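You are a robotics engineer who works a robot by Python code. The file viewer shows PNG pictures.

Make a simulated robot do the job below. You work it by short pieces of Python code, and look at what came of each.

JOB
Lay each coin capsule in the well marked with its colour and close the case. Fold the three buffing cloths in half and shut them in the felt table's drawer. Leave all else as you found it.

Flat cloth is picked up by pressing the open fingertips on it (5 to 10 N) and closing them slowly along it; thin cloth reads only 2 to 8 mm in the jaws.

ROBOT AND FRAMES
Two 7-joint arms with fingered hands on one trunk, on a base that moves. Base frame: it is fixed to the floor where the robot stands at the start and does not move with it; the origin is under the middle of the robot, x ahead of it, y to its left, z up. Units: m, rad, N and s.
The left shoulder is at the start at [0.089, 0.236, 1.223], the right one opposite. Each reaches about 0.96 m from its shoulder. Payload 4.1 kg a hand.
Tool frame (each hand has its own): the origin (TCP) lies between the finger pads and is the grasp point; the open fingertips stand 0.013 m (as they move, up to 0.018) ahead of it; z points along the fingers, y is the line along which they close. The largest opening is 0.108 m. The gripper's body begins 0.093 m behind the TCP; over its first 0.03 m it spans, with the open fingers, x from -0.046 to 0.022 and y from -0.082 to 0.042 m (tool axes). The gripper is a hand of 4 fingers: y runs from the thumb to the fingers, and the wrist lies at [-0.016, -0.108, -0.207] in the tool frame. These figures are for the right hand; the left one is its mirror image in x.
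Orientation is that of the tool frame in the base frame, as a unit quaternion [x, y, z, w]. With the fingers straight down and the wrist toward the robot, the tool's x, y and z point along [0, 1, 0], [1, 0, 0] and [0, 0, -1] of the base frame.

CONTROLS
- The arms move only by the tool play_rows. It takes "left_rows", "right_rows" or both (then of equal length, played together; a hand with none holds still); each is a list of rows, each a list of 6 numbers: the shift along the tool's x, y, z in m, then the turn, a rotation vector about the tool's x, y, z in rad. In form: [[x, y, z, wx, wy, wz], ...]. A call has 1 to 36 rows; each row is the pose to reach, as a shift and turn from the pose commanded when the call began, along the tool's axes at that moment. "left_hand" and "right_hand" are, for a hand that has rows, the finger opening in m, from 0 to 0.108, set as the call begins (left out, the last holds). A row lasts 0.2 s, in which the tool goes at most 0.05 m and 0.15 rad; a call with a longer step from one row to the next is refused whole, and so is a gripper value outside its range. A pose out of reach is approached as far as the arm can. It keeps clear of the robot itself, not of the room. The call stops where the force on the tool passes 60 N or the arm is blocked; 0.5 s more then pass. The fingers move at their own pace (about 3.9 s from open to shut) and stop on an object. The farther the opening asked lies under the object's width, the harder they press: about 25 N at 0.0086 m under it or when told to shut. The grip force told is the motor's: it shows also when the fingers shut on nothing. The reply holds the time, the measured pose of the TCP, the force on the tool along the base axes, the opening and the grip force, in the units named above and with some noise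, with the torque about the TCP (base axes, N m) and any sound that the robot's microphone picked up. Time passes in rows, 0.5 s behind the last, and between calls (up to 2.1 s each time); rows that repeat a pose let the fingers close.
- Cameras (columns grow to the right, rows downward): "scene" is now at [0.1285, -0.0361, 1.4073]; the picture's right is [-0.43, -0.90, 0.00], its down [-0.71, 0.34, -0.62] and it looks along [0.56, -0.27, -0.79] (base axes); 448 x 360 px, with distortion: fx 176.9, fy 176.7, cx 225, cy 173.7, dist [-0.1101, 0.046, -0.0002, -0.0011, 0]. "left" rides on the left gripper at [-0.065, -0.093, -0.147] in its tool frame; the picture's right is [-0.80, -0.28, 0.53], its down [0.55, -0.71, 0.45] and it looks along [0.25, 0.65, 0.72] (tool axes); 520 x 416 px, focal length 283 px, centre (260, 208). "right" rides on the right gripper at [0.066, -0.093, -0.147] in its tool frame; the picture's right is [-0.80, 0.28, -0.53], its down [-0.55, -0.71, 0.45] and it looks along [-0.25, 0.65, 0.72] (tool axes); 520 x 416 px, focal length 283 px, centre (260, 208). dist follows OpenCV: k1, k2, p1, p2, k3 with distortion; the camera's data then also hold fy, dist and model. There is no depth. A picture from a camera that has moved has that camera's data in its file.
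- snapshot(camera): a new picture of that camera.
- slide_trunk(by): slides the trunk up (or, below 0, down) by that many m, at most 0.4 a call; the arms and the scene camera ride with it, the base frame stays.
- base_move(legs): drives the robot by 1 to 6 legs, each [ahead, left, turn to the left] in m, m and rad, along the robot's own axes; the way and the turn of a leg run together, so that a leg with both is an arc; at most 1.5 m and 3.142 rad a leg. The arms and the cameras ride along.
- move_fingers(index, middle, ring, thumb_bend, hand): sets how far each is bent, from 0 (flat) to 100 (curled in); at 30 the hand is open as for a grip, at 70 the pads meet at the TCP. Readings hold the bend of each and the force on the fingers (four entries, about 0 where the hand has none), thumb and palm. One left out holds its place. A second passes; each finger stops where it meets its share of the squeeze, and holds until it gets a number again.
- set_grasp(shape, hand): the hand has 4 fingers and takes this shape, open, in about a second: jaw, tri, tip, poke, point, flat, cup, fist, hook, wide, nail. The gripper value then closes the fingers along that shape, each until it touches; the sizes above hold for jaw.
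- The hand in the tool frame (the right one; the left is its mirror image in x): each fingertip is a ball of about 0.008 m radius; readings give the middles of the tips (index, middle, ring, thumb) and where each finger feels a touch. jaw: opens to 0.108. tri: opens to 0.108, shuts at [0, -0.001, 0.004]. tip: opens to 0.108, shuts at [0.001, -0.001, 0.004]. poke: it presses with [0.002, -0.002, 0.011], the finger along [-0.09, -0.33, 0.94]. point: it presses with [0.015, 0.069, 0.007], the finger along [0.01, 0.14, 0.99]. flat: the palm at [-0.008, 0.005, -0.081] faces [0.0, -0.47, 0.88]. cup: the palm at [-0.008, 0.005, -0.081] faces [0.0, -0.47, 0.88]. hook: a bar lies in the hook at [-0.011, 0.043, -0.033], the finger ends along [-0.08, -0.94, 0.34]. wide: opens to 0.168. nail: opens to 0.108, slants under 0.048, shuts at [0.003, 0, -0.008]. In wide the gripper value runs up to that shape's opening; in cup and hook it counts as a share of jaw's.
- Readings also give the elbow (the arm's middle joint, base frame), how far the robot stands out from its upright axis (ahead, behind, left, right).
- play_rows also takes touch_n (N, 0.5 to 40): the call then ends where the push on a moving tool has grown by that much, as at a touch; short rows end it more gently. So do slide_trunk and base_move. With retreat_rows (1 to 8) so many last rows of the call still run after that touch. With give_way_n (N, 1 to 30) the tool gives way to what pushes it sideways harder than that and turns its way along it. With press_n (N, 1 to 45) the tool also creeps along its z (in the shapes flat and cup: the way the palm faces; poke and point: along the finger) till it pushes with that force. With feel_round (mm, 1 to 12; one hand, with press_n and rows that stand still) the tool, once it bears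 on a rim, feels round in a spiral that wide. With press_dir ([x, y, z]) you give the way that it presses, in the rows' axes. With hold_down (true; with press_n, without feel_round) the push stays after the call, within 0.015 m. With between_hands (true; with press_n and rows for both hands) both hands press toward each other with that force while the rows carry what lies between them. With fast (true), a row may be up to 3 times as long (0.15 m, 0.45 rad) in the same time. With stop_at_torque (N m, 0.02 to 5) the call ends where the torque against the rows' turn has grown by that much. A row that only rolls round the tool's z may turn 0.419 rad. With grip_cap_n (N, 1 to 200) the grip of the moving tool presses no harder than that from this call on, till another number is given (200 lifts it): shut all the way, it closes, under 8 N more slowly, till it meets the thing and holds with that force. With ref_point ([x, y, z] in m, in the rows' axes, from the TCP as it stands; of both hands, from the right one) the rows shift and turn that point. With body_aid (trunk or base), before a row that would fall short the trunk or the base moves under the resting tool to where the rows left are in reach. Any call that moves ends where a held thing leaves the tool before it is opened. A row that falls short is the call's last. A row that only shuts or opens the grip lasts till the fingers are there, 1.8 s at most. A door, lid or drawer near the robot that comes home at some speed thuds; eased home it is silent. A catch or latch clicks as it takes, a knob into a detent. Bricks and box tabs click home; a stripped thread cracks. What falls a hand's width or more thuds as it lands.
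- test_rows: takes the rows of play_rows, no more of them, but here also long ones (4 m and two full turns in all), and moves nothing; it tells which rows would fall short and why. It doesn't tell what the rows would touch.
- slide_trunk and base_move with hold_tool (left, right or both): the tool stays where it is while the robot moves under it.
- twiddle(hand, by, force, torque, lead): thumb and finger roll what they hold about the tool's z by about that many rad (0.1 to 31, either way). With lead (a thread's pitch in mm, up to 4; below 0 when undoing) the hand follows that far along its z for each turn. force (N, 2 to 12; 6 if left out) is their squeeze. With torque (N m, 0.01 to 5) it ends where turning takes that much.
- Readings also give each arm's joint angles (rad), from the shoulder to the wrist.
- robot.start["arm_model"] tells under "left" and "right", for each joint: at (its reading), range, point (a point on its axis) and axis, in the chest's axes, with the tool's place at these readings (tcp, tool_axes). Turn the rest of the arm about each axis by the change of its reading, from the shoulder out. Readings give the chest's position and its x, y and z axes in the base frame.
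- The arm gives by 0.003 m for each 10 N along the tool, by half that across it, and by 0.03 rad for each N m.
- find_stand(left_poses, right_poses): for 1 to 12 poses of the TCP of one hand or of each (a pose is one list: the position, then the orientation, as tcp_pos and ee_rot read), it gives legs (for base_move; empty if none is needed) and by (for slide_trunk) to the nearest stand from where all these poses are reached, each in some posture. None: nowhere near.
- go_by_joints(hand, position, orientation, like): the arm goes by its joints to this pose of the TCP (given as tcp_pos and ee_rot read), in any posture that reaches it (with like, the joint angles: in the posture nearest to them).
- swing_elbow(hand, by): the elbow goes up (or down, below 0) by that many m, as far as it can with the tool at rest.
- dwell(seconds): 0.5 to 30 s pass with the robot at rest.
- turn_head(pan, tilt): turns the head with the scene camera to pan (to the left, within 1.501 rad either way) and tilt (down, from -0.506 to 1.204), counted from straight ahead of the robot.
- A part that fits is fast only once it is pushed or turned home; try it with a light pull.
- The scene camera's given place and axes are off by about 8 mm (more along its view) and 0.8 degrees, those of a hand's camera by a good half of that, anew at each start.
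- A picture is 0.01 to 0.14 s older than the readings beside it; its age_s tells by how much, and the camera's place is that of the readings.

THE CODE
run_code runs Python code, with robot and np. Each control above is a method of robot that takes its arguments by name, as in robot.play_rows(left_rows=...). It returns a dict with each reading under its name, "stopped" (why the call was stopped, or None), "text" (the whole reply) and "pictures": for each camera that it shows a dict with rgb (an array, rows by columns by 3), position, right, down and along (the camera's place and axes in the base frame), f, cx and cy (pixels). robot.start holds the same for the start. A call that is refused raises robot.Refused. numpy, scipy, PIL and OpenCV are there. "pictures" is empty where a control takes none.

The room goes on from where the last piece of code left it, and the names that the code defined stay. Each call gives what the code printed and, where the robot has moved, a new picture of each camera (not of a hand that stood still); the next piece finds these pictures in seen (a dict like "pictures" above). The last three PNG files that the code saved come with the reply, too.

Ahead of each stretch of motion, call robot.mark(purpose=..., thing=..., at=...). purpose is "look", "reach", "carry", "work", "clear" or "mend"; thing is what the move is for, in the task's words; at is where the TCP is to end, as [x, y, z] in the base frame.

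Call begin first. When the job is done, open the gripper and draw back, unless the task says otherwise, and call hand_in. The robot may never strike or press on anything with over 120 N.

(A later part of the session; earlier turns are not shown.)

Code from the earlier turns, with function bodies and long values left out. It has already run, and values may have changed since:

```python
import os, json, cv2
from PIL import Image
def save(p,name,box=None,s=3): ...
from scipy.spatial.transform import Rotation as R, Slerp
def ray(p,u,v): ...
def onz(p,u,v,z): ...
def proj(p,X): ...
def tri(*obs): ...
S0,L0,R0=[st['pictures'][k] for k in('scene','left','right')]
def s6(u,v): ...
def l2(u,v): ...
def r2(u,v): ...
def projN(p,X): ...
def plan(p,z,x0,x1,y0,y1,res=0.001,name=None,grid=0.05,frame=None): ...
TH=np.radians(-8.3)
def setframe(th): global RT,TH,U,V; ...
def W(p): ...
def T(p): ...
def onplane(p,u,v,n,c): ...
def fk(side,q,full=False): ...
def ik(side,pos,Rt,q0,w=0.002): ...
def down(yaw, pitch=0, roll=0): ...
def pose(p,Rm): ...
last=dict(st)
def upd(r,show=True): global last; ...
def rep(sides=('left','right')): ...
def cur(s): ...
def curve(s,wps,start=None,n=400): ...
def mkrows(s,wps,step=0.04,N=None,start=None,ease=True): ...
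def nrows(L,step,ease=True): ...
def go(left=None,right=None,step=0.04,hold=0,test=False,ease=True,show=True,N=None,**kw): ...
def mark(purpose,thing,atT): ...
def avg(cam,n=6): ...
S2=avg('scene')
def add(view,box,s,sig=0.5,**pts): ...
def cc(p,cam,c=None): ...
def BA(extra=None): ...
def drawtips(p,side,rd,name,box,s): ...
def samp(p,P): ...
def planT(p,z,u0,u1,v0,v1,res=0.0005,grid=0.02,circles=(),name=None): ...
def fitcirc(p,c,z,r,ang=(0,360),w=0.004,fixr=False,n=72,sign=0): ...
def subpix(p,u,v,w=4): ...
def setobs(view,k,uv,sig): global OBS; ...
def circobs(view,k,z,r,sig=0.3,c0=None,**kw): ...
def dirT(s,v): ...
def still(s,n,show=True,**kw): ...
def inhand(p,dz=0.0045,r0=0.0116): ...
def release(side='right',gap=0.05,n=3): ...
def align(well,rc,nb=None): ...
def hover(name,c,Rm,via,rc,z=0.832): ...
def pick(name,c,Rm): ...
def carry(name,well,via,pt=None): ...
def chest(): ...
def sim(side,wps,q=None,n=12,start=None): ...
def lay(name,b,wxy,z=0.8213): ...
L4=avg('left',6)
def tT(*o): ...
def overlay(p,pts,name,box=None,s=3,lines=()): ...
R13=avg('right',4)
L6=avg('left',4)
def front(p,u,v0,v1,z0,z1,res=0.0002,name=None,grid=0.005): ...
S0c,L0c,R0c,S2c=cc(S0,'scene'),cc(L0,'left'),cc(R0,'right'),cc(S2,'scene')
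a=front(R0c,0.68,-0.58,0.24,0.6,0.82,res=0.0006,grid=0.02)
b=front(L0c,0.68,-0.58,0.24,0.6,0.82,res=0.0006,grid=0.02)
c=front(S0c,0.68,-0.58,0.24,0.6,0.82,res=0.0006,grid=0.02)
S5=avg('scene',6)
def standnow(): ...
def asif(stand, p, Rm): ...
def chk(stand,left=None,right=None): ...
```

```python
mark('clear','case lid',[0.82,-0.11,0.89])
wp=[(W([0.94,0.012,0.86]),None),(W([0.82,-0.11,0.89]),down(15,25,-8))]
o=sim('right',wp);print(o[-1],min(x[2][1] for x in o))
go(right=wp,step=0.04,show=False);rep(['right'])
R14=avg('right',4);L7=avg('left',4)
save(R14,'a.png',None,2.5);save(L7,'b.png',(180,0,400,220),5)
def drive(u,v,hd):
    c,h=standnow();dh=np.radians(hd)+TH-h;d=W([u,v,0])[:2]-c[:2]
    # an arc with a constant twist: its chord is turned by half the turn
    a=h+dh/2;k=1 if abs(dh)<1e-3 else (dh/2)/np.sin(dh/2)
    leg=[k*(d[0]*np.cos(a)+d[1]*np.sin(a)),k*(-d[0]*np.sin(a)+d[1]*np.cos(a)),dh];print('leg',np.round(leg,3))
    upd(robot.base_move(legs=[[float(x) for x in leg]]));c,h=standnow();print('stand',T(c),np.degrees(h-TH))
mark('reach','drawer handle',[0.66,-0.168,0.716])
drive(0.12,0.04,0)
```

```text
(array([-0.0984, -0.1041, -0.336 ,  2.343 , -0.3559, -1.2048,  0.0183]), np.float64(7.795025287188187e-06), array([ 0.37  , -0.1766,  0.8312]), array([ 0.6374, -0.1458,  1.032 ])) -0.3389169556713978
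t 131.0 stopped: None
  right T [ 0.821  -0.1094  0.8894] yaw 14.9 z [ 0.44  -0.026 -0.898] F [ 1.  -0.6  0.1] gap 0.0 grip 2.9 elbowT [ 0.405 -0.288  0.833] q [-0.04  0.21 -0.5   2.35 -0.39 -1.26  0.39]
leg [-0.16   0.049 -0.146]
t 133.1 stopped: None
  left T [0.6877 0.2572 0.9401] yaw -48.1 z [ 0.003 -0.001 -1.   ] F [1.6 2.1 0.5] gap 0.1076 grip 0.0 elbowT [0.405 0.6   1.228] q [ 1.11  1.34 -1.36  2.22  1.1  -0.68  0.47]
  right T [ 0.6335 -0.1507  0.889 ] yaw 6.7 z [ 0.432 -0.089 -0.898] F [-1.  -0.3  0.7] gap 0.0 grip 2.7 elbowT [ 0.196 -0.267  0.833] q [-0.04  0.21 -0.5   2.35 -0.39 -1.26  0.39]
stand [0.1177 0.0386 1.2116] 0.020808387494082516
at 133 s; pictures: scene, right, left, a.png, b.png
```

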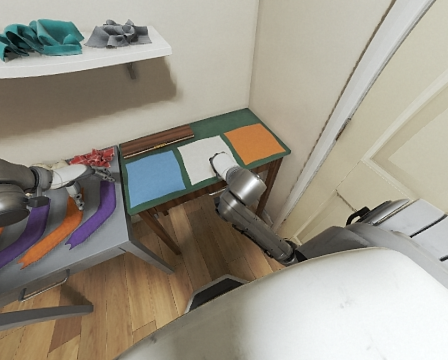

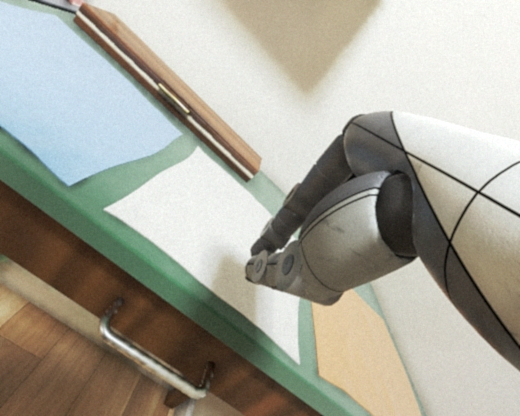

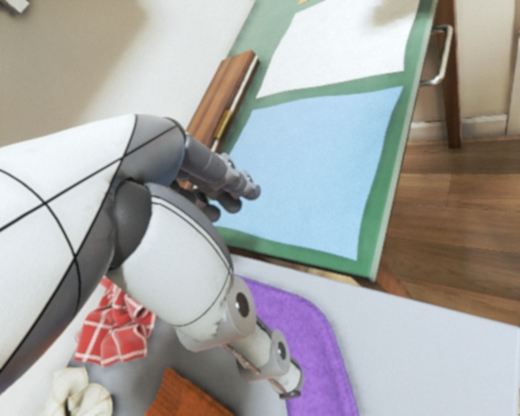

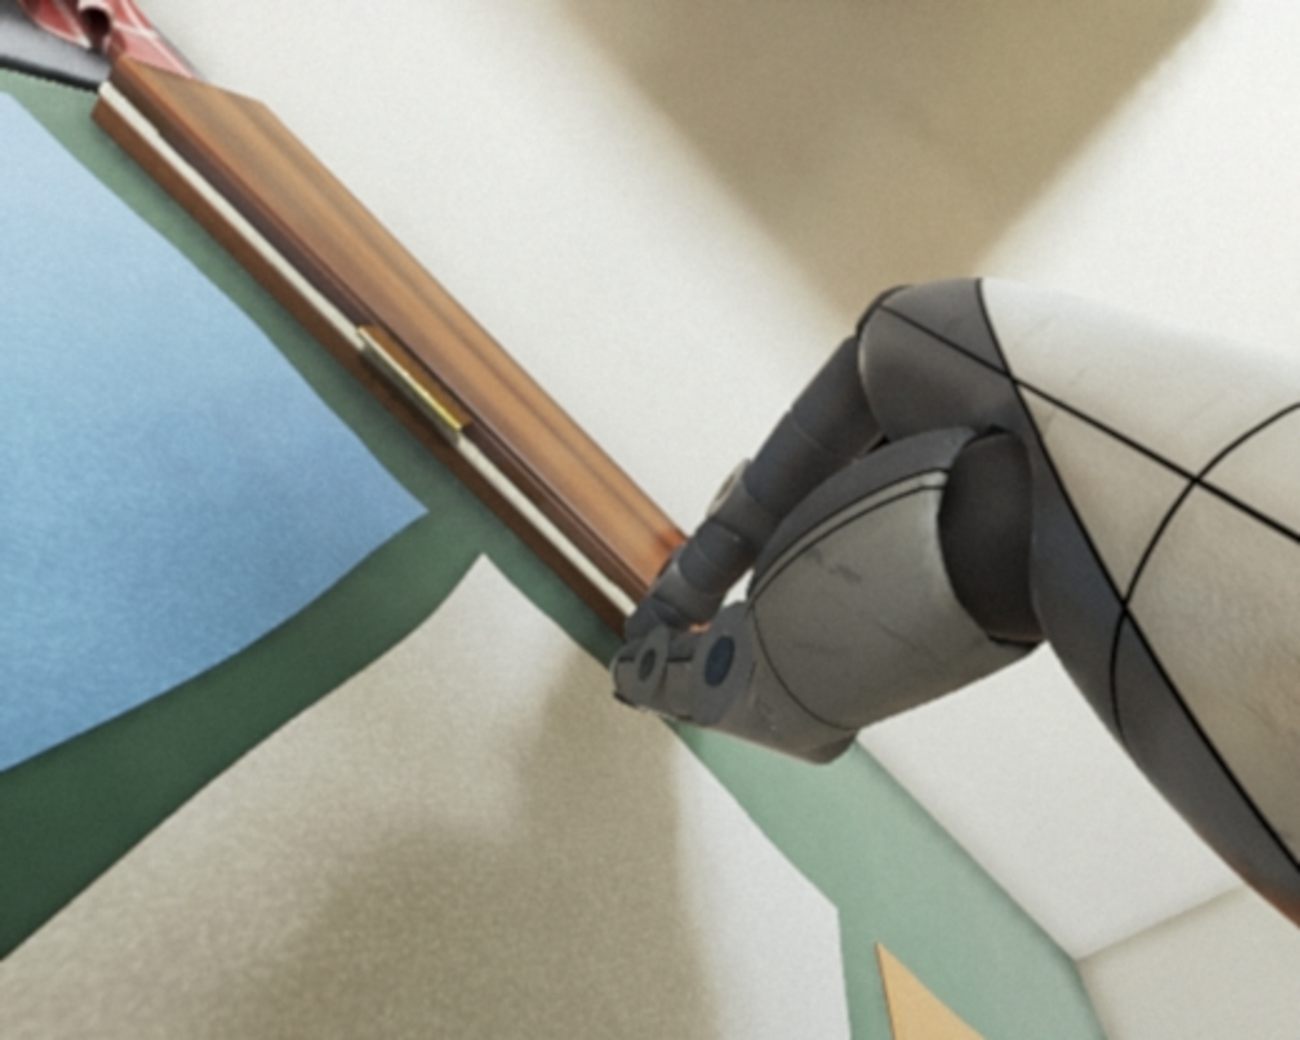

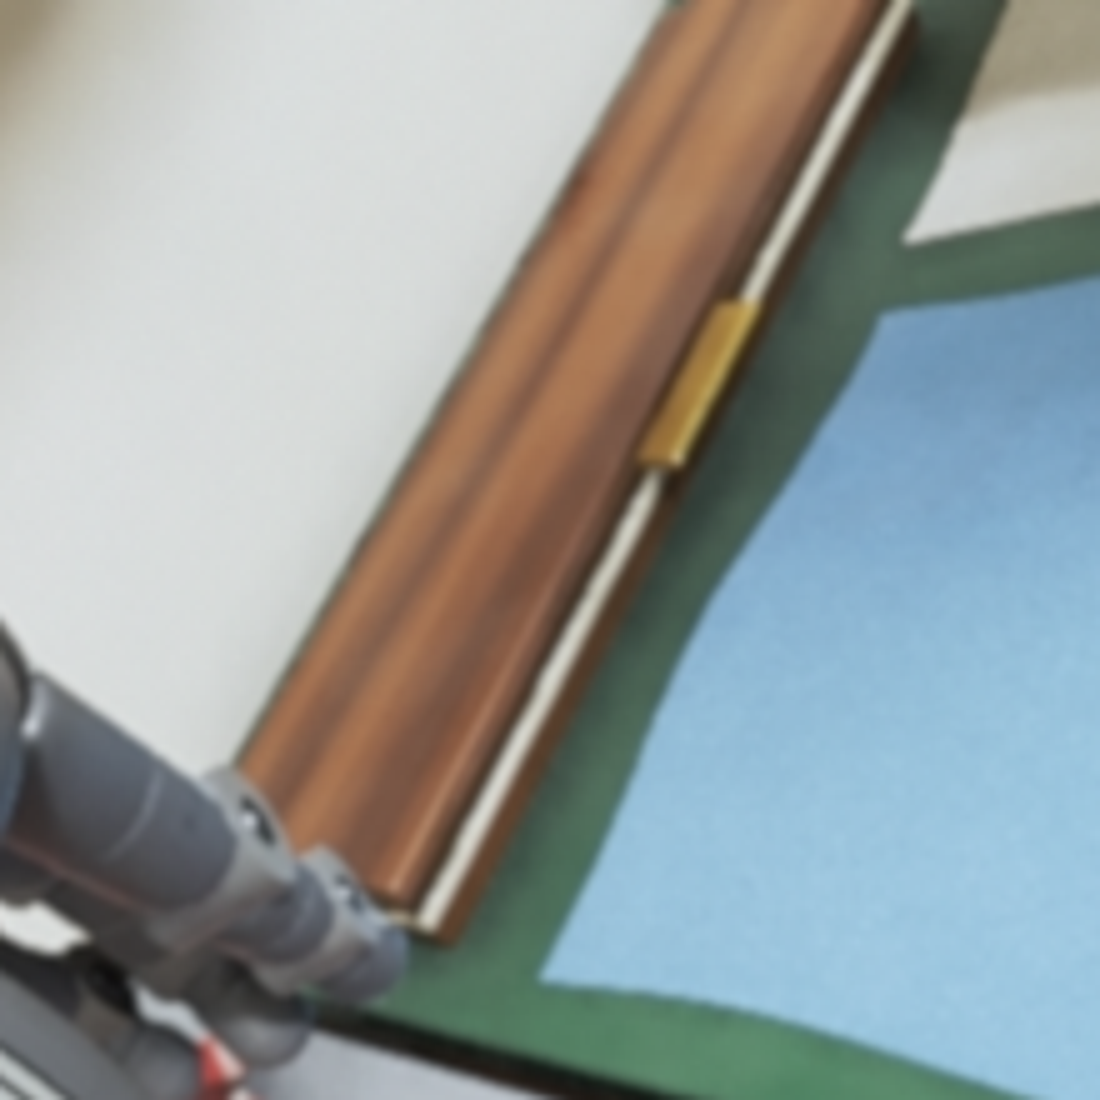

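```python
R15=avg('right',6);L8=avg('left',6);R15c=cc(R15,'right');L8c=cc(L8,'left')
# compare the case's front edge in the two right-hand views
a=front(cc(R14,'right'),0.9635,-0.18,0.21,0.79,0.85,res=0.0003);b=front(R15c,0.9635,-0.18,0.21,0.79,0.85,res=0.0003)
hb=[([0.655,-0.116,0.716],[0.655,-0.233,0.716]),([0.655,-0.116,0.716],[0.69,-0.116,0.716]),([0.655,-0.233,0.716],[0.69,-0.233,0.716]),([0.66,0.2,0.801],[0.66,-0.35,0.801]),([0.66,0.2,0.776],[0.66,-0.35,0.776])]
overlay(R15c,[],'a.png',(40,220,300,416),5,hb)
overlay(L8c,[],'b.png',(380,0,480,120),8,hb)
Image.fromarray(np.vstack([a,b])).save('c.png')
```

```text
at 133 s; pictures: a.png, b.png, c.png
```

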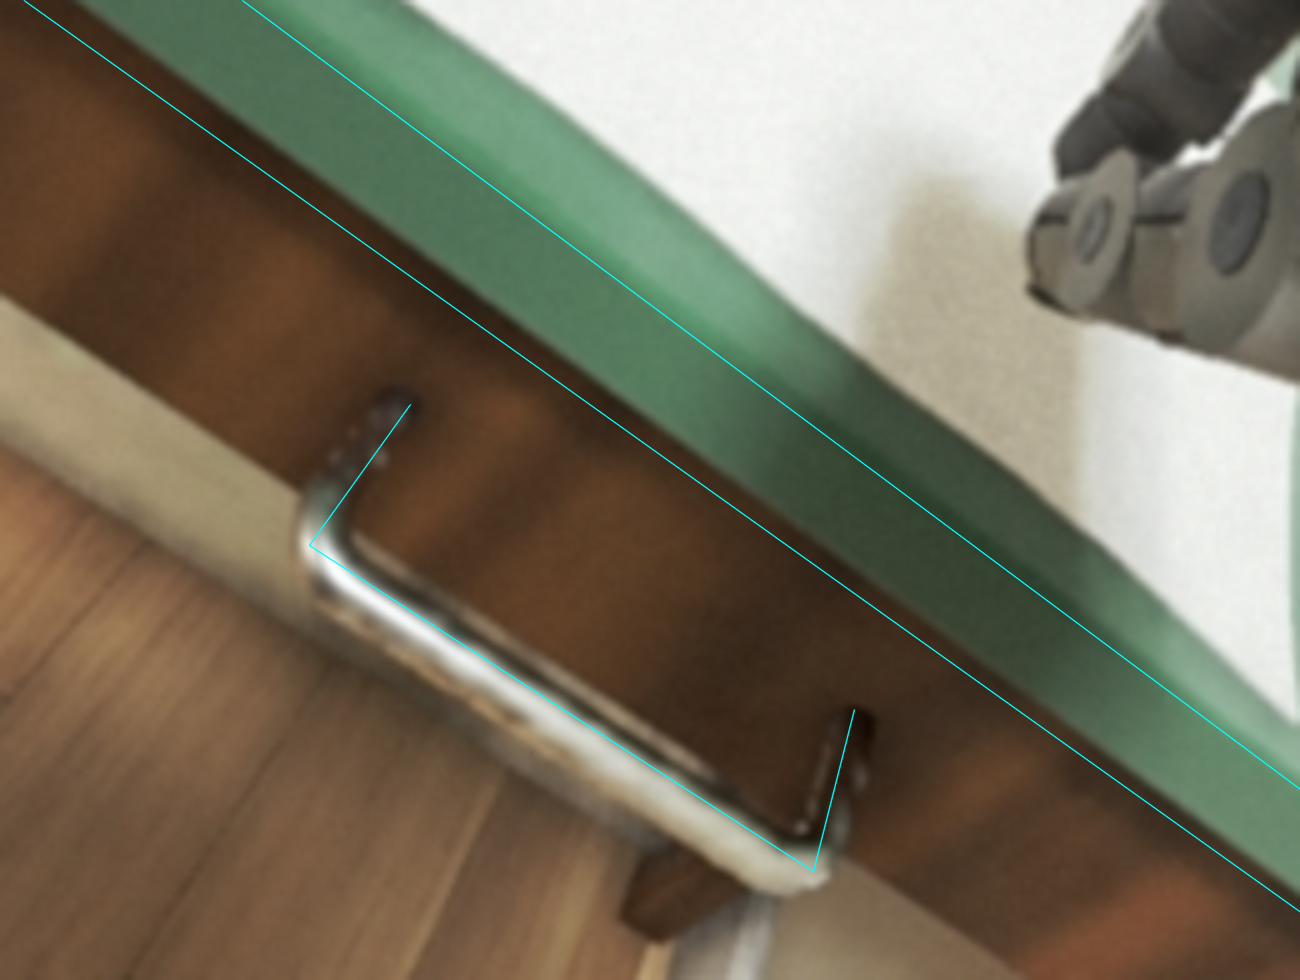

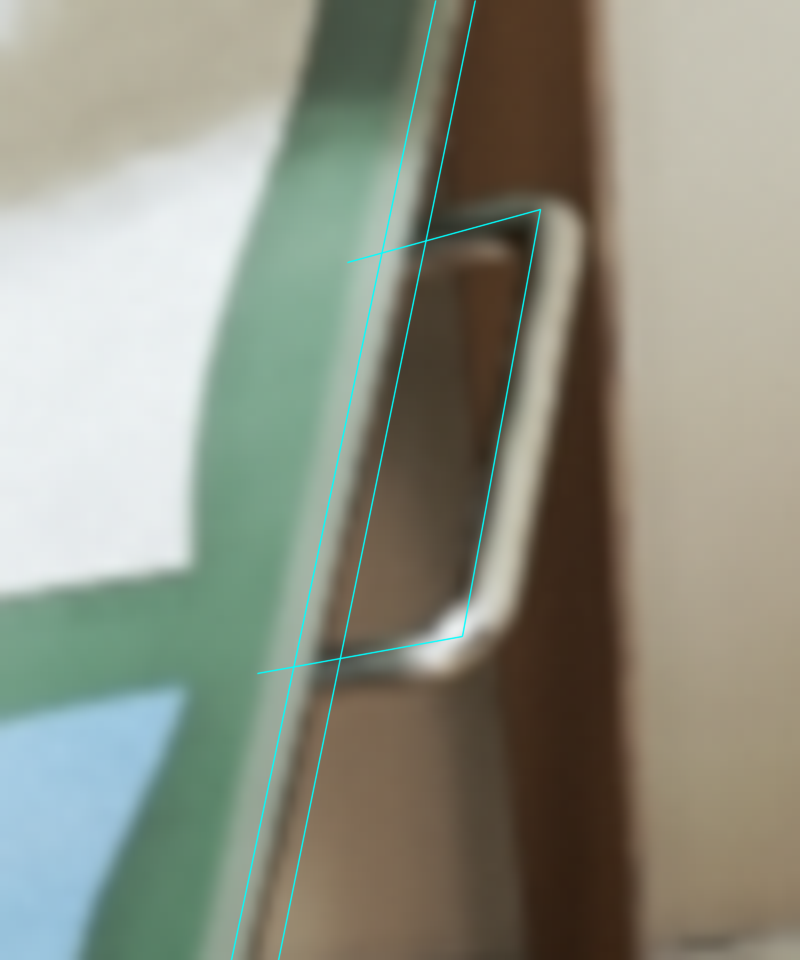

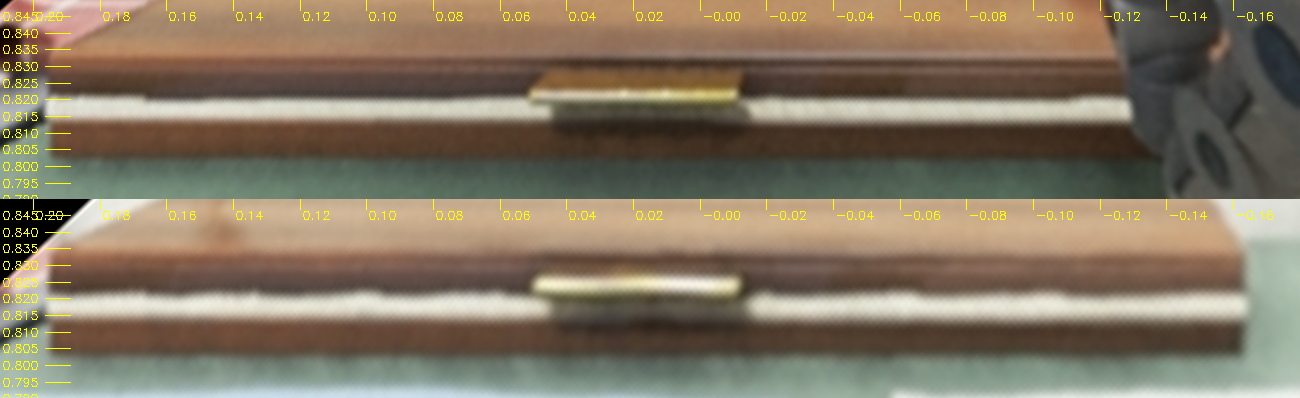

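```python
R13c=cc(R13,'right');R14c=cc(R14,'right')
ims=[]
for u in(0.9635,1.0525):
    for p in(R13c,R14c,cc(L7,'left')):
        ims.append(front(p,u,-0.09,0.21,0.815,0.85,res=0.00025,grid=0.005))
Image.fromarray(np.vstack(ims)).save('a.png')
save(R15,'b.png',(225,135,280,190),16)
planT(L8c,0.8022,0.64,0.98,-0.32,0.25,0.0005,grid=0.05,name='c.png')
```

```text
at 133 s; pictures: a.png, b.png, c.png
```

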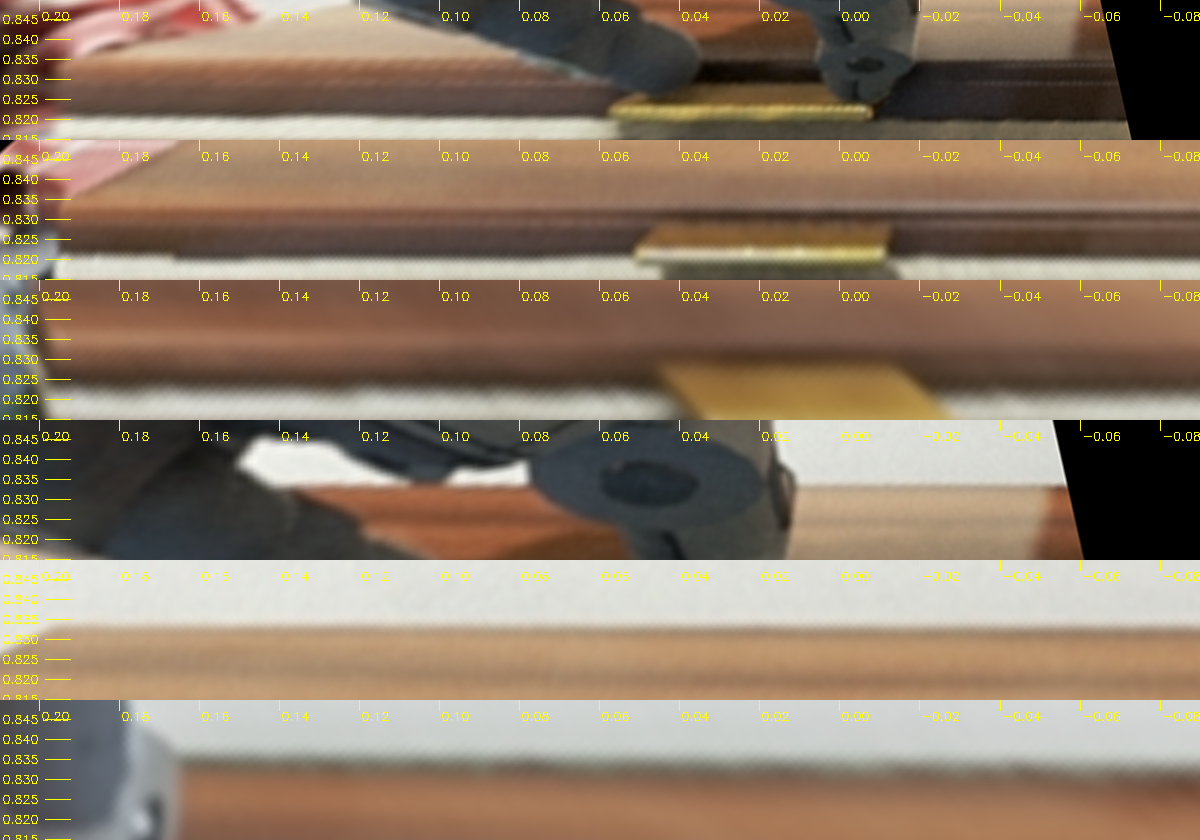

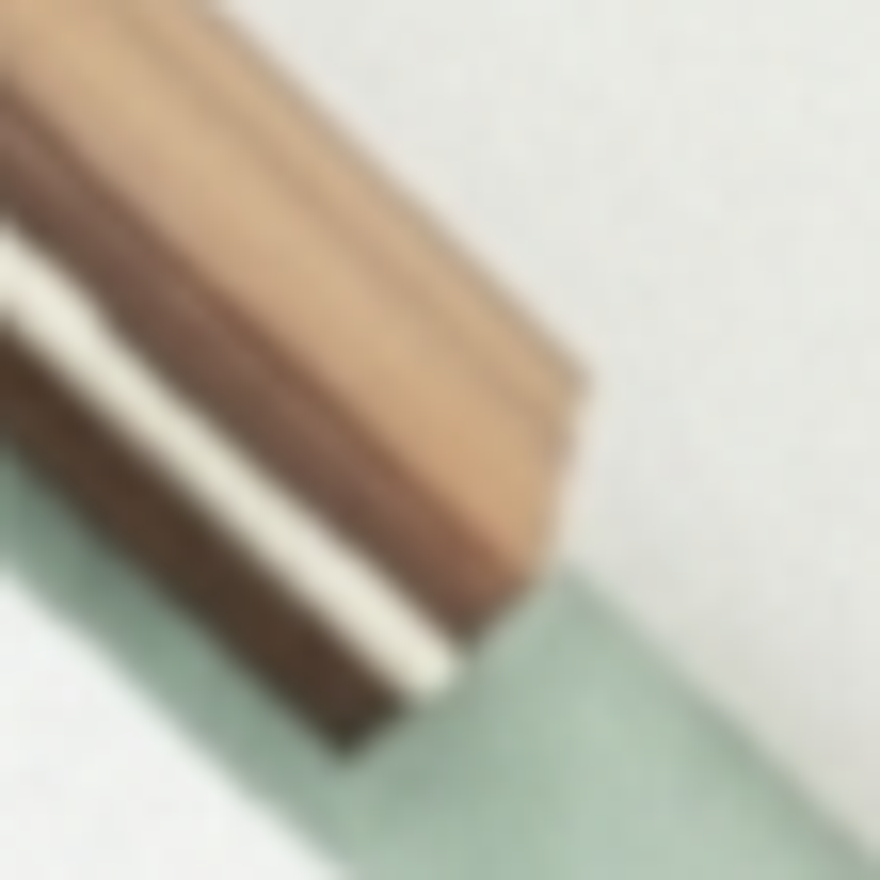

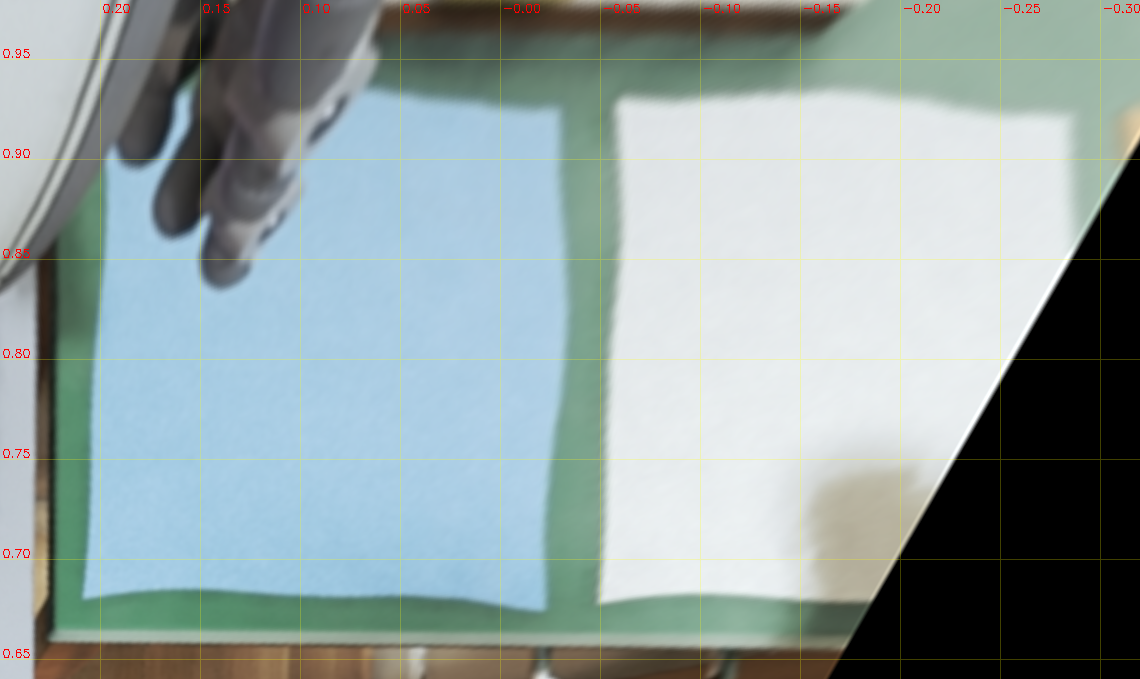

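```python
RH=down(0,65,0)
BAR=np.array([0.653,-0.167,0.718])
gp=W(BAR)+RH@[0,0,0.004]
upd(robot.set_grasp(shape='jaw',hand='right'),False)
wp=[(W([0.585,-0.16,0.82]),down(2,45,-3)),(gp-RH@[0,0,0.07],RH),(gp-RH@[0,0,0.035],RH)]
o=sim('right',wp+[(gp,RH),(gp-W([0.28,0,0]),RH)],n=20);print(o[9],o[-1],min(x[2][1] for x in o))
go(right=wp,right_hand=0.04,step=0.035,hold=2,show=False,grip_cap_n=25);rep(['right']);print(last['right_fingertips'])
p=avg('right',4)
hb=[([0.653,-0.114,0.718],[0.653,-0.236,0.718]),([0.653,-0.114,0.718],[0.69,-0.114,0.718]),([0.653,-0.236,0.718],[0.69,-0.236,0.718])]
overlay(cc(p,'right'),[],'a.png',(100,120,360,400),4,hb)
overlay(cc(avg('left',4),'left'),[],'b.png',(380,0,520,140),7,hb)
```

```text
(array([-0.2915, -0.2867,  0.0538,  1.4846, -0.4739,  0.5958,  0.1978]), np.float64(9.138531816159127e-06), array([ 0.1158, -0.0925,  0.8494]), array([ 0.4081, -0.1833,  0.7127])) (array([-0.8924, -0.2645, -0.0696,  1.6365, -0.4793,  1.0025,  0.2272]), np.float64(2.812143559696639e-06), array([-0.0644, -0.0678,  0.9419]), array([ 0.1433, -0.1833,  0.7056])) -0.26180016233965264
t 137.2 stopped: None
  right T [ 0.625  -0.1673  0.731 ] yaw 0.2 z [ 0.907  0.001 -0.421] F [-0.1 -1.9 -0.2] gap 0.0391 grip 0.0 elbowT [ 0.174 -0.385  0.874] q [-0.08  0.56 -0.76  1.46 -1.97 -0.96  2.47]
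[[0.0081, 0.0271, 0.0051], [-0.0099, 0.0284, 0.0042], [-0.0281, 0.0291, 0.0016], [-0.0012, -0.0281, 0.0023]]
at 137 s; pictures: scene, right, a.png, b.png
```

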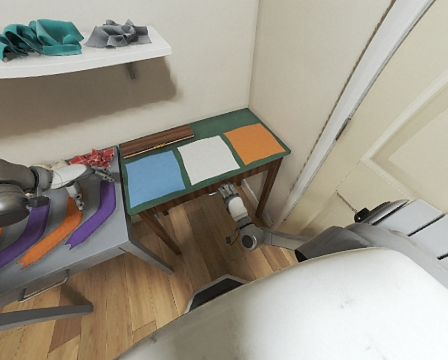

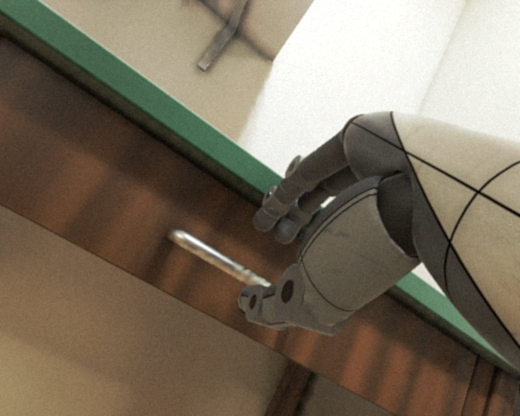

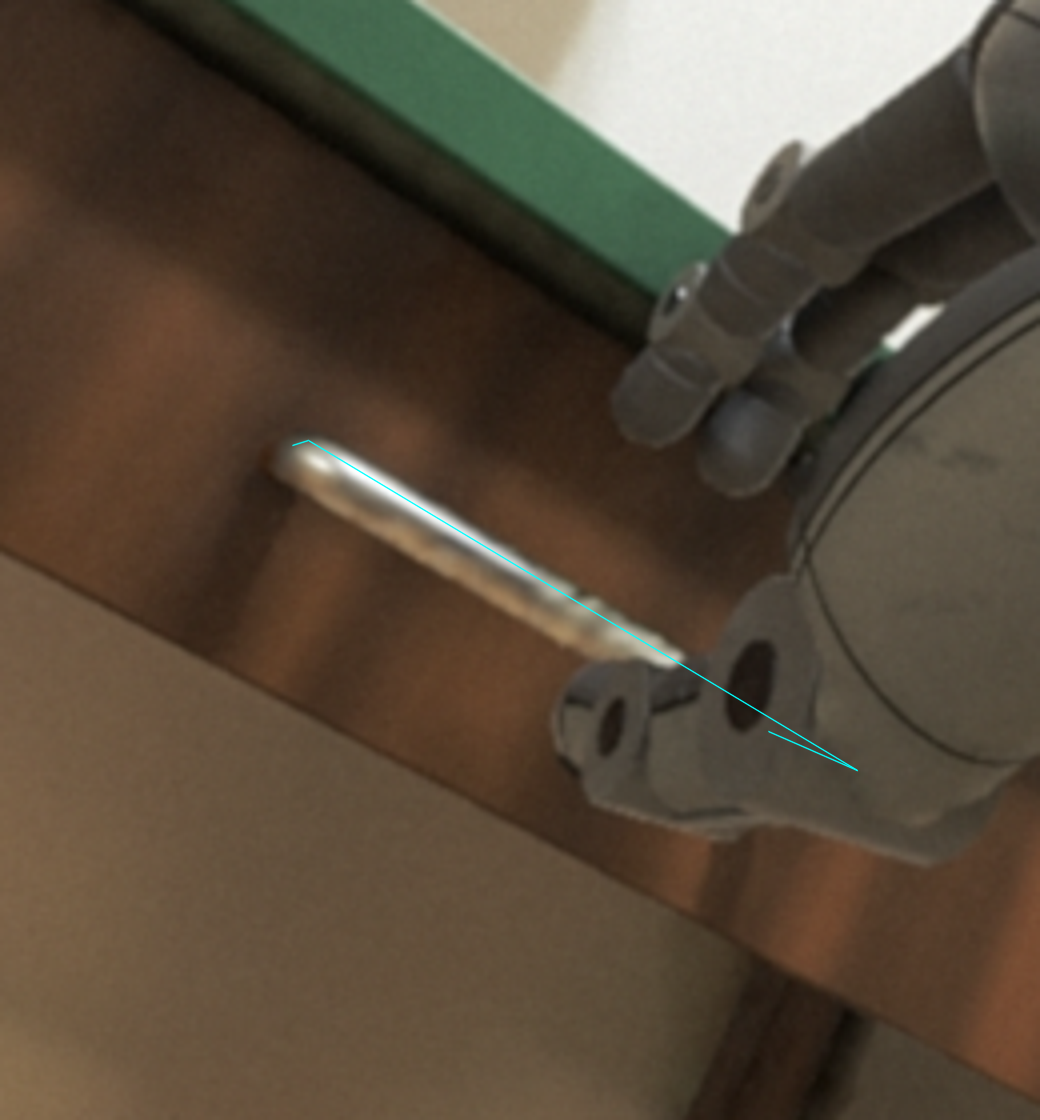

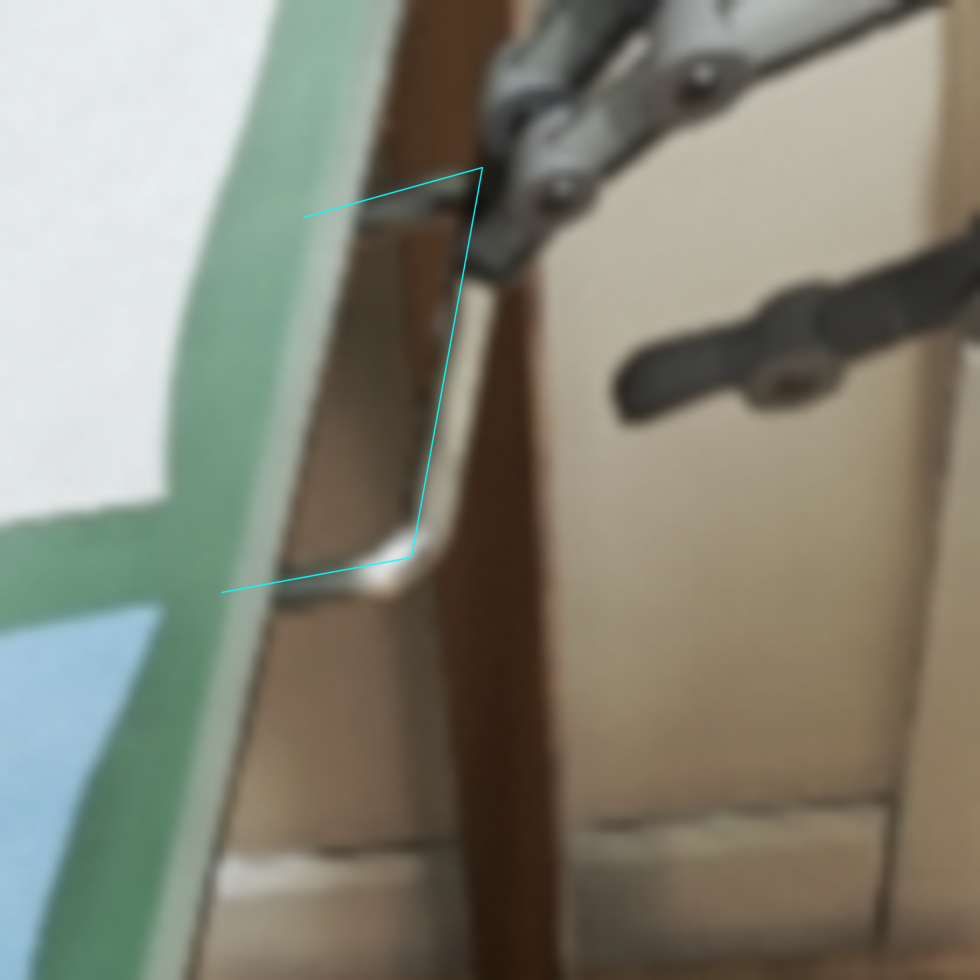

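```python
BAR=np.array([0.652,-0.167,0.7155]);gp=W(BAR)+RH@[0,0,0.004]
def atbar(d,pitch):
    Rm=down(0,pitch,0);return (W(BAR-[d,0,0])+Rm@[0,0,0.004],Rm)
for wp in([atbar(0,65),atbar(0.3,65)],[atbar(0,65),atbar(0.04,65),atbar(0.17,45),atbar(0.3,35)]):
    go(right=wp,test=True,step=0.025)
    for x in sim('right',wp,n=6): print(x[0].round(2),round(x[1],4),x[2],x[3])
```

```text
16 rows; every row is in reach
right fingertips at the last pose, as now bent (base frame): [[0.345, -0.21, 0.736], [0.342, -0.228, 0.737], [0.337, -0.245, 0.739], [0.319, -0.216, 0.687]]
[-0.03  0.51 -0.78  1.32 -2.01 -1.    2.56] 0.0 [ 0.1956 -0.3703  0.8675] [ 0.4055 -0.1831  0.6903]
[-0.12  0.54 -0.81  1.37 -2.04 -1.06  2.56] 0.0 [ 0.1575 -0.377   0.8716] [ 0.3493 -0.1831  0.6816]
[-0.22  0.57 -0.84  1.43 -2.08 -1.12  2.54] 0.0 [ 0.1182 -0.3854  0.8811] [ 0.2922 -0.1831  0.6826]
[-0.31  0.6  -0.87  1.49 -2.12 -1.19  2.53] 0.0 [ 0.081  -0.3929  0.8946] [ 0.2354 -0.1832  0.6875]
[-0.41  0.63 -0.9   1.54 -2.16 -1.26  2.53] 0.0 [ 0.0465 -0.3989  0.9109] [ 0.1788 -0.1832  0.6946]
[-0.5   0.65 -0.93  1.57 -2.21 -1.34  2.53] 0.0 [ 0.0149 -0.403   0.9292] [ 0.1223 -0.1833  0.7032]
16 rows; every row is in reach
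right fingertips at the last pose, as now bent (base frame): [[0.352, -0.211, 0.723], [0.35, -0.229, 0.725], [0.347, -0.247, 0.728], [0.305, -0.214, 0.693]]
[-0.05  0.53 -0.77  1.37 -1.99 -0.98  2.52] 0.0 [ 0.1874 -0.376   0.8702] [ 0.4003 -0.1833  0.7028]
[-0.17  0.57 -0.78  1.51 -1.97 -0.97  2.45] 0.0 [ 0.1385 -0.3891  0.8801] [ 0.3424 -0.1833  0.7174]
[-0.31  0.61 -0.77  1.7  -1.82 -0.85  2.26] 0.0 [ 0.0869 -0.3997  0.897 ] [ 0.2961 -0.1833  0.7568]
[-0.44  0.64 -0.78  1.83 -1.71 -0.79  2.11] 0.0 [ 0.0386 -0.4049  0.9184] [ 0.2487 -0.1833  0.7883]
[-0.56  0.68 -0.8   1.92 -1.68 -0.8   2.06] 0.0 [-0.0013 -0.4102  0.9442] [ 0.1986 -0.1833  0.8074]
[-0.66  0.72 -0.84  1.95 -1.72 -0.83  2.08] 0.0 [-0.0327 -0.4167  0.9727] [ 0.147  -0.1833  0.8197]
at 137 s; pictures: scene
```

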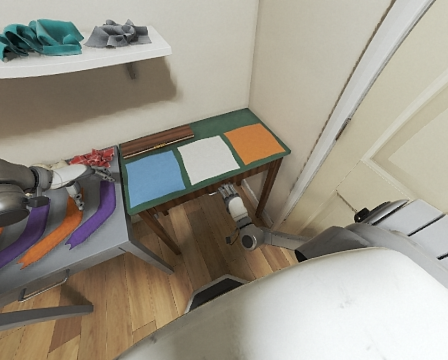

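```python
go(right=[(gp,RH)],step=0.02,show=False);rep(['right'])
still('right',6,right_hand=0.0,grip_cap_n=25,show=False);rep(['right']);print(last['right_fingertips'],last['right_finger forces'])
if last['right_finger_gap']>0.003:
    mark('work','pull the drawer open',[0.38,-0.167,0.714])
    p,Rm=cur('right')
    r=go(right=[(p-W([0.2,0,0]),None)],step=0.022,give_way_n=12,show=False);rep(['right']);print(r.get('heard'),last['right_finger forces'])
```

```text
t 138.4 stopped: None
  right T [ 0.6554 -0.1672  0.7133] yaw -0.0 z [ 0.906  0.001 -0.423] F [-1.1 -1.8 -1.1] gap 0.0392 grip 0.0 elbowT [ 0.203 -0.374  0.869] q [-0.01  0.52 -0.77  1.35 -1.98 -0.96  2.53]
t 141.9 stopped: None
  right T [ 0.6579 -0.1679  0.7094] yaw 0.3 z [ 0.905 -0.    -0.425] F [ 6.3 -1.4 -4.8] gap 0.0 grip 24.9 elbowT [ 0.205 -0.373  0.868] q [-0.    0.52 -0.77  1.33 -1.98 -0.96  2.53]
[[0.0095, 0.0044, 0.0022], [-0.0096, 0.0013, 0.0033], [-0.0274, 0.007, -0.0007], [0.0019, -0.0043, 0.0018]] [9.0, 3.8, 2.5, 0.0, 20.3, 0.0]
at 142 s; pictures: scene, right
```

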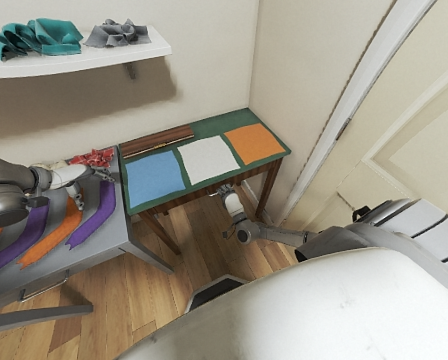

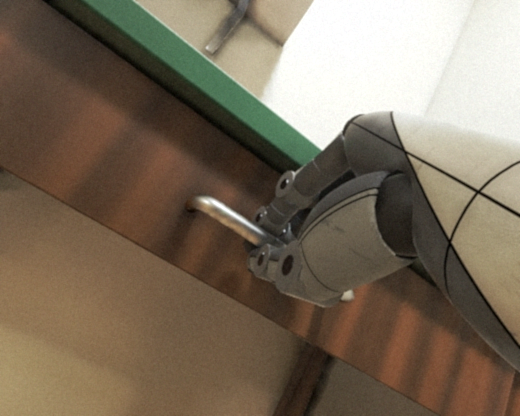

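```python
mark('work','pull the drawer open',[0.38,-0.167,0.712])
p,Rm=cur('right')
r=go(right=[(p-W([0.2,0,0]),None)],step=0.022,give_way_n=12,show=False);rep(['right']);print(r.get('heard'),last['right_finger forces'])
```

```text
t 144.6 stopped: None
  right T [ 0.4593 -0.1674  0.7095] yaw 0.0 z [ 0.905 -0.002 -0.426] F [ 8.6 -2.1 -5.1] gap 0.0 grip 25.4 elbowT [ 0.075 -0.402  0.902] q [-0.33  0.63 -0.89  1.55 -2.1  -1.2   2.5 ]
None [14.6, 4.9, 1.8, 0.0, 24.3, 0.0]
at 145 s; pictures: scene, right
```

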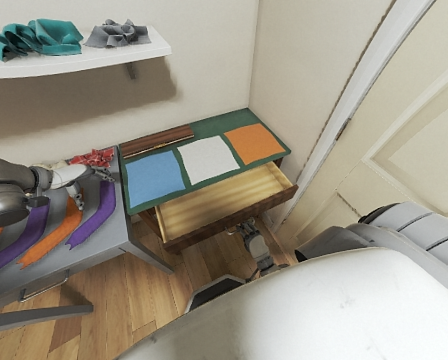

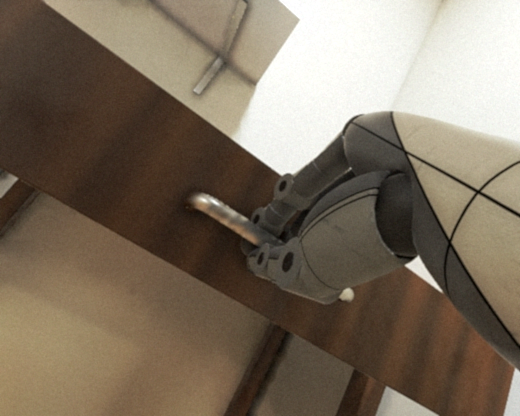

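```python
p,Rm=cur('right')
r=go(right=[(p-W([0.10,0,0]),None)],N=12,ease=False,touch_n=10,show=False);rep(['right']);print(r.get('heard'),last['right_finger forces'])
S6=avg('scene',6);L9=avg('left',4)
save(S6,'a.png',(110,90,330,290),5);save(L9,'b.png',None,2.5)
```

```text
t 148.3 stopped: stopped in row 10 (right hand): the force on the tool changed by as much as was asked; the commanded pose now lies on the row's line, as far along as the tool got
  right T [ 0.3944 -0.1672  0.7078] yaw -0.2 z [ 0.905  0.001 -0.426] F [ 5.9 -0.3  0.1] gap 0.0 grip 24.6 elbowT [ 0.042 -0.405  0.917] q [-0.42  0.65 -0.94  1.55 -2.15 -1.31  2.51]
None [4.3, 4.1, 1.4, 0.0, 21.0, 0.1]
at 148 s; pictures: scene, right, a.png, b.png
```

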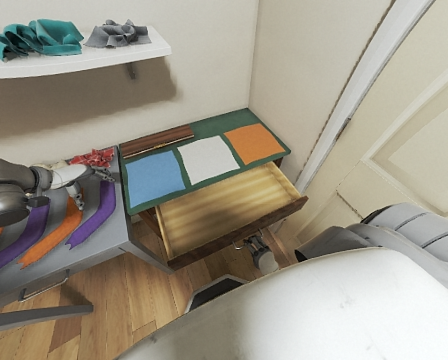

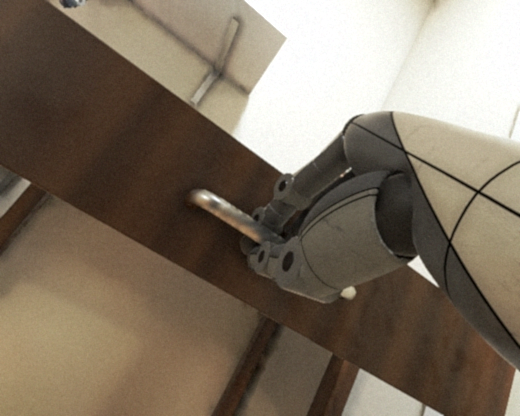

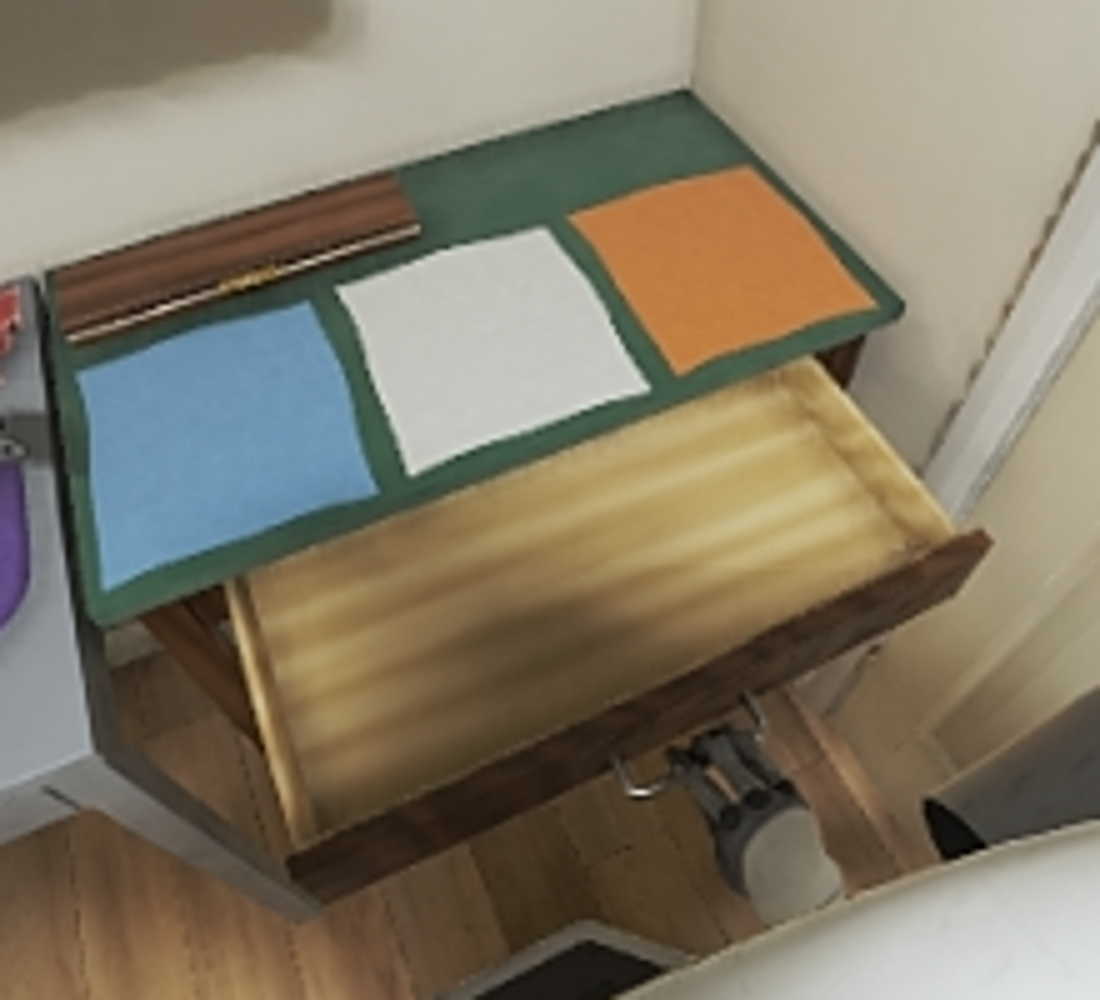

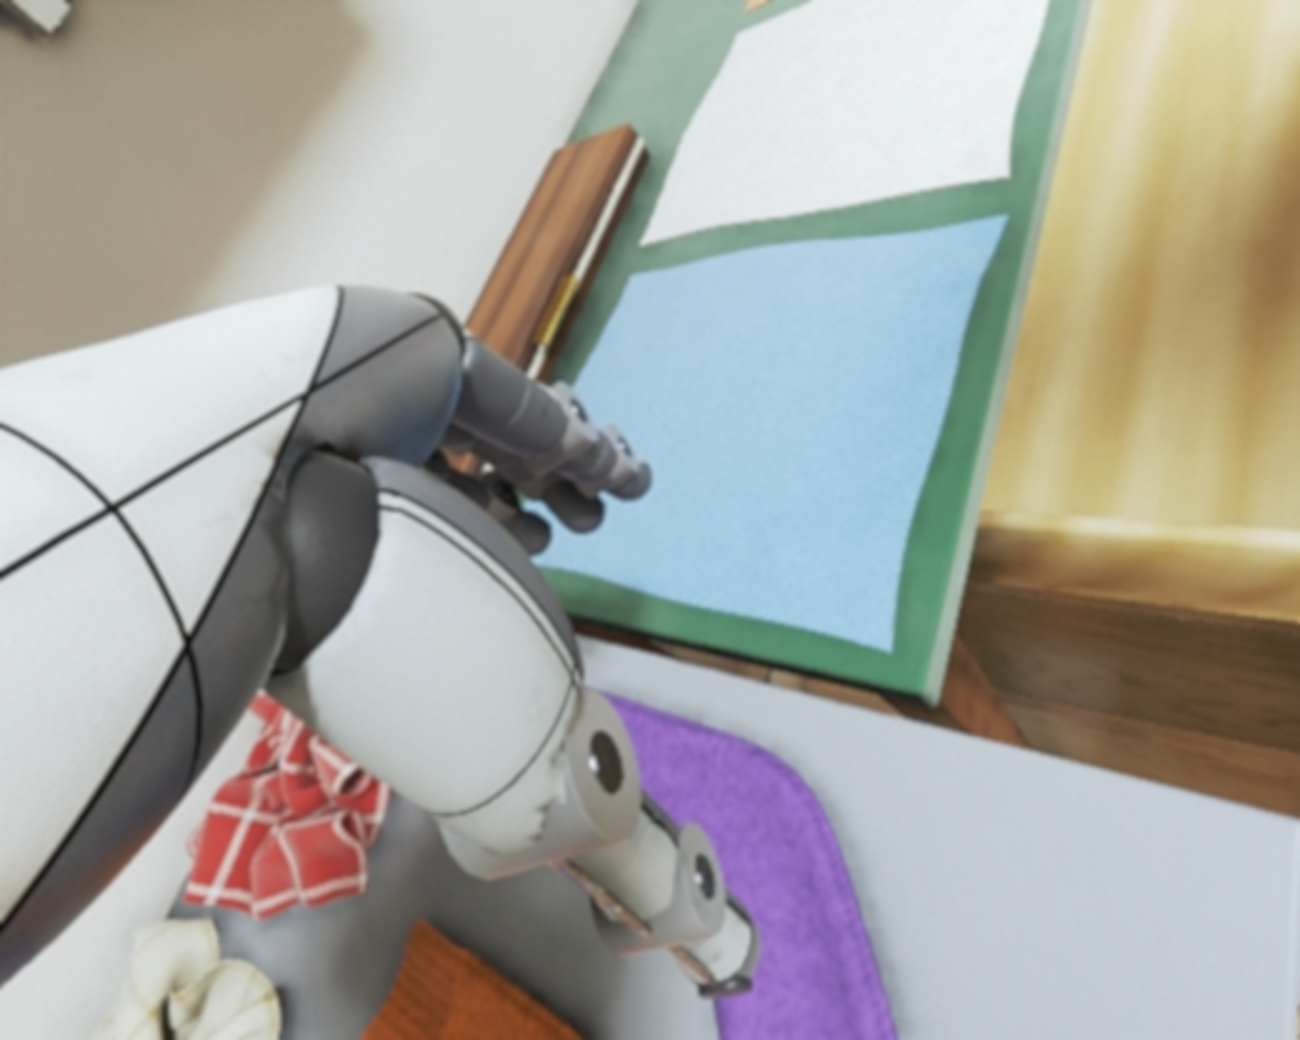

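```python
S6c=cc(S6,'scene');L9c=cc(L9,'left');R16=avg('right',4);R16c=cc(R16,'right')
def sc(u,v): return (S6c,110+u/5,90+v/5)
def lc(u,v): return (L9c,u/2.5,v/2.5)
def atU(o,u): return T(onplane(o[0],o[1],o[2],U,u))
def atV(o,v): return T(onplane(o[0],o[1],o[2],V,v))
def atZ(o,z): return T(onz(o[0],o[1],o[2],z))
print('panel top outer (right cam)',atU((R16c,40,2),0.4265),atU((R16c,275,168),0.4265),'bottom',atU((R16c,0,165),0.4265),atU((R16c,330,358),0.4265))
print('panel corners scene',[atZ(sc(*q),0.755) for q in((287,857),(290,872),(981,528),(993,542))])
for z in(0.73,0.74,0.75): print(z,'L wall top scene outer',atZ(sc(257,718),z),'inner',atZ(sc(270,714),z),'left cam inner',atZ(lc(1150,526),z),'outer',atZ(lc(1150,548),z),'R wall',atZ(sc(880,445),z))
for z in(0.685,0.695,0.705): print(z,'floor L',atZ(sc(285,705),z),'floor R',atZ(sc(850,460),z),'L outer bottom',atV(lc(1150,606),0.108))
print('grey',atZ(sc(93,750),0.8),atZ(sc(0,792),0.8),atZ(lc(1295,822),0.8),atZ(lc(900,718),0.8),tT(sc(93,750),lc(1297,822)))
planT(S6c,0.695,0.35,0.8,-0.55,0.3,0.0007,grid=0.05,name='a.png')
```

```text
panel top outer (right cam) [0.4265 0.0333 0.7715] [ 0.4265 -0.1514  0.7756] bottom [ 0.4265 -0.0111  0.6751] [ 0.4265 -0.2691  0.671 ]
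panel corners scene [array([0.4443, 0.133 , 0.755 ]), array([0.4337, 0.1338, 0.755 ]), array([ 0.4391, -0.4873,  0.755 ]), array([ 0.4232, -0.4872,  0.755 ])]
0.73 L wall top scene outer [0.5639 0.1314 0.73  ] inner [0.5627 0.121  0.73  ] left cam inner [0.6058 0.1094 0.73  ] outer [0.6048 0.1204 0.73  ] R wall [ 0.565  -0.4799  0.73  ]
0.74 L wall top scene outer [0.5591 0.1296 0.74  ] inner [0.558  0.1193 0.74  ] left cam inner [0.6051 0.1142 0.74  ] outer [0.6041 0.1249 0.74  ] R wall [ 0.5603 -0.4728  0.74  ]
0.75 L wall top scene outer [0.5544 0.1277 0.75  ] inner [0.5533 0.1176 0.75  ] left cam inner [0.6044 0.1191 0.75  ] outer [0.6034 0.1294 0.75  ] R wall [ 0.5555 -0.4658  0.75  ]
0.685 floor L [0.5862 0.1148 0.685 ] floor R [ 0.5849 -0.4717  0.685 ] L outer bottom [0.6085 0.108  0.6235]
0.695 floor L [0.5814 0.1133 0.695 ] floor R [ 0.5802 -0.4651  0.695 ] L outer bottom [0.6085 0.108  0.6235]
0.705 floor L [0.5767 0.1118 0.705 ] floor R [ 0.5754 -0.4586  0.705 ] L outer bottom [0.6085 0.108  0.6235]
grey [0.5571 0.2322 0.8   ] [0.5545 0.2972 0.8   ] [0.5582 0.2346 0.8   ] [0.6724 0.233  0.8   ] (array([0.558 , 0.2336, 0.7975]), array([0.0006, 0.0006]))
at 148 s; pictures: a.png
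```

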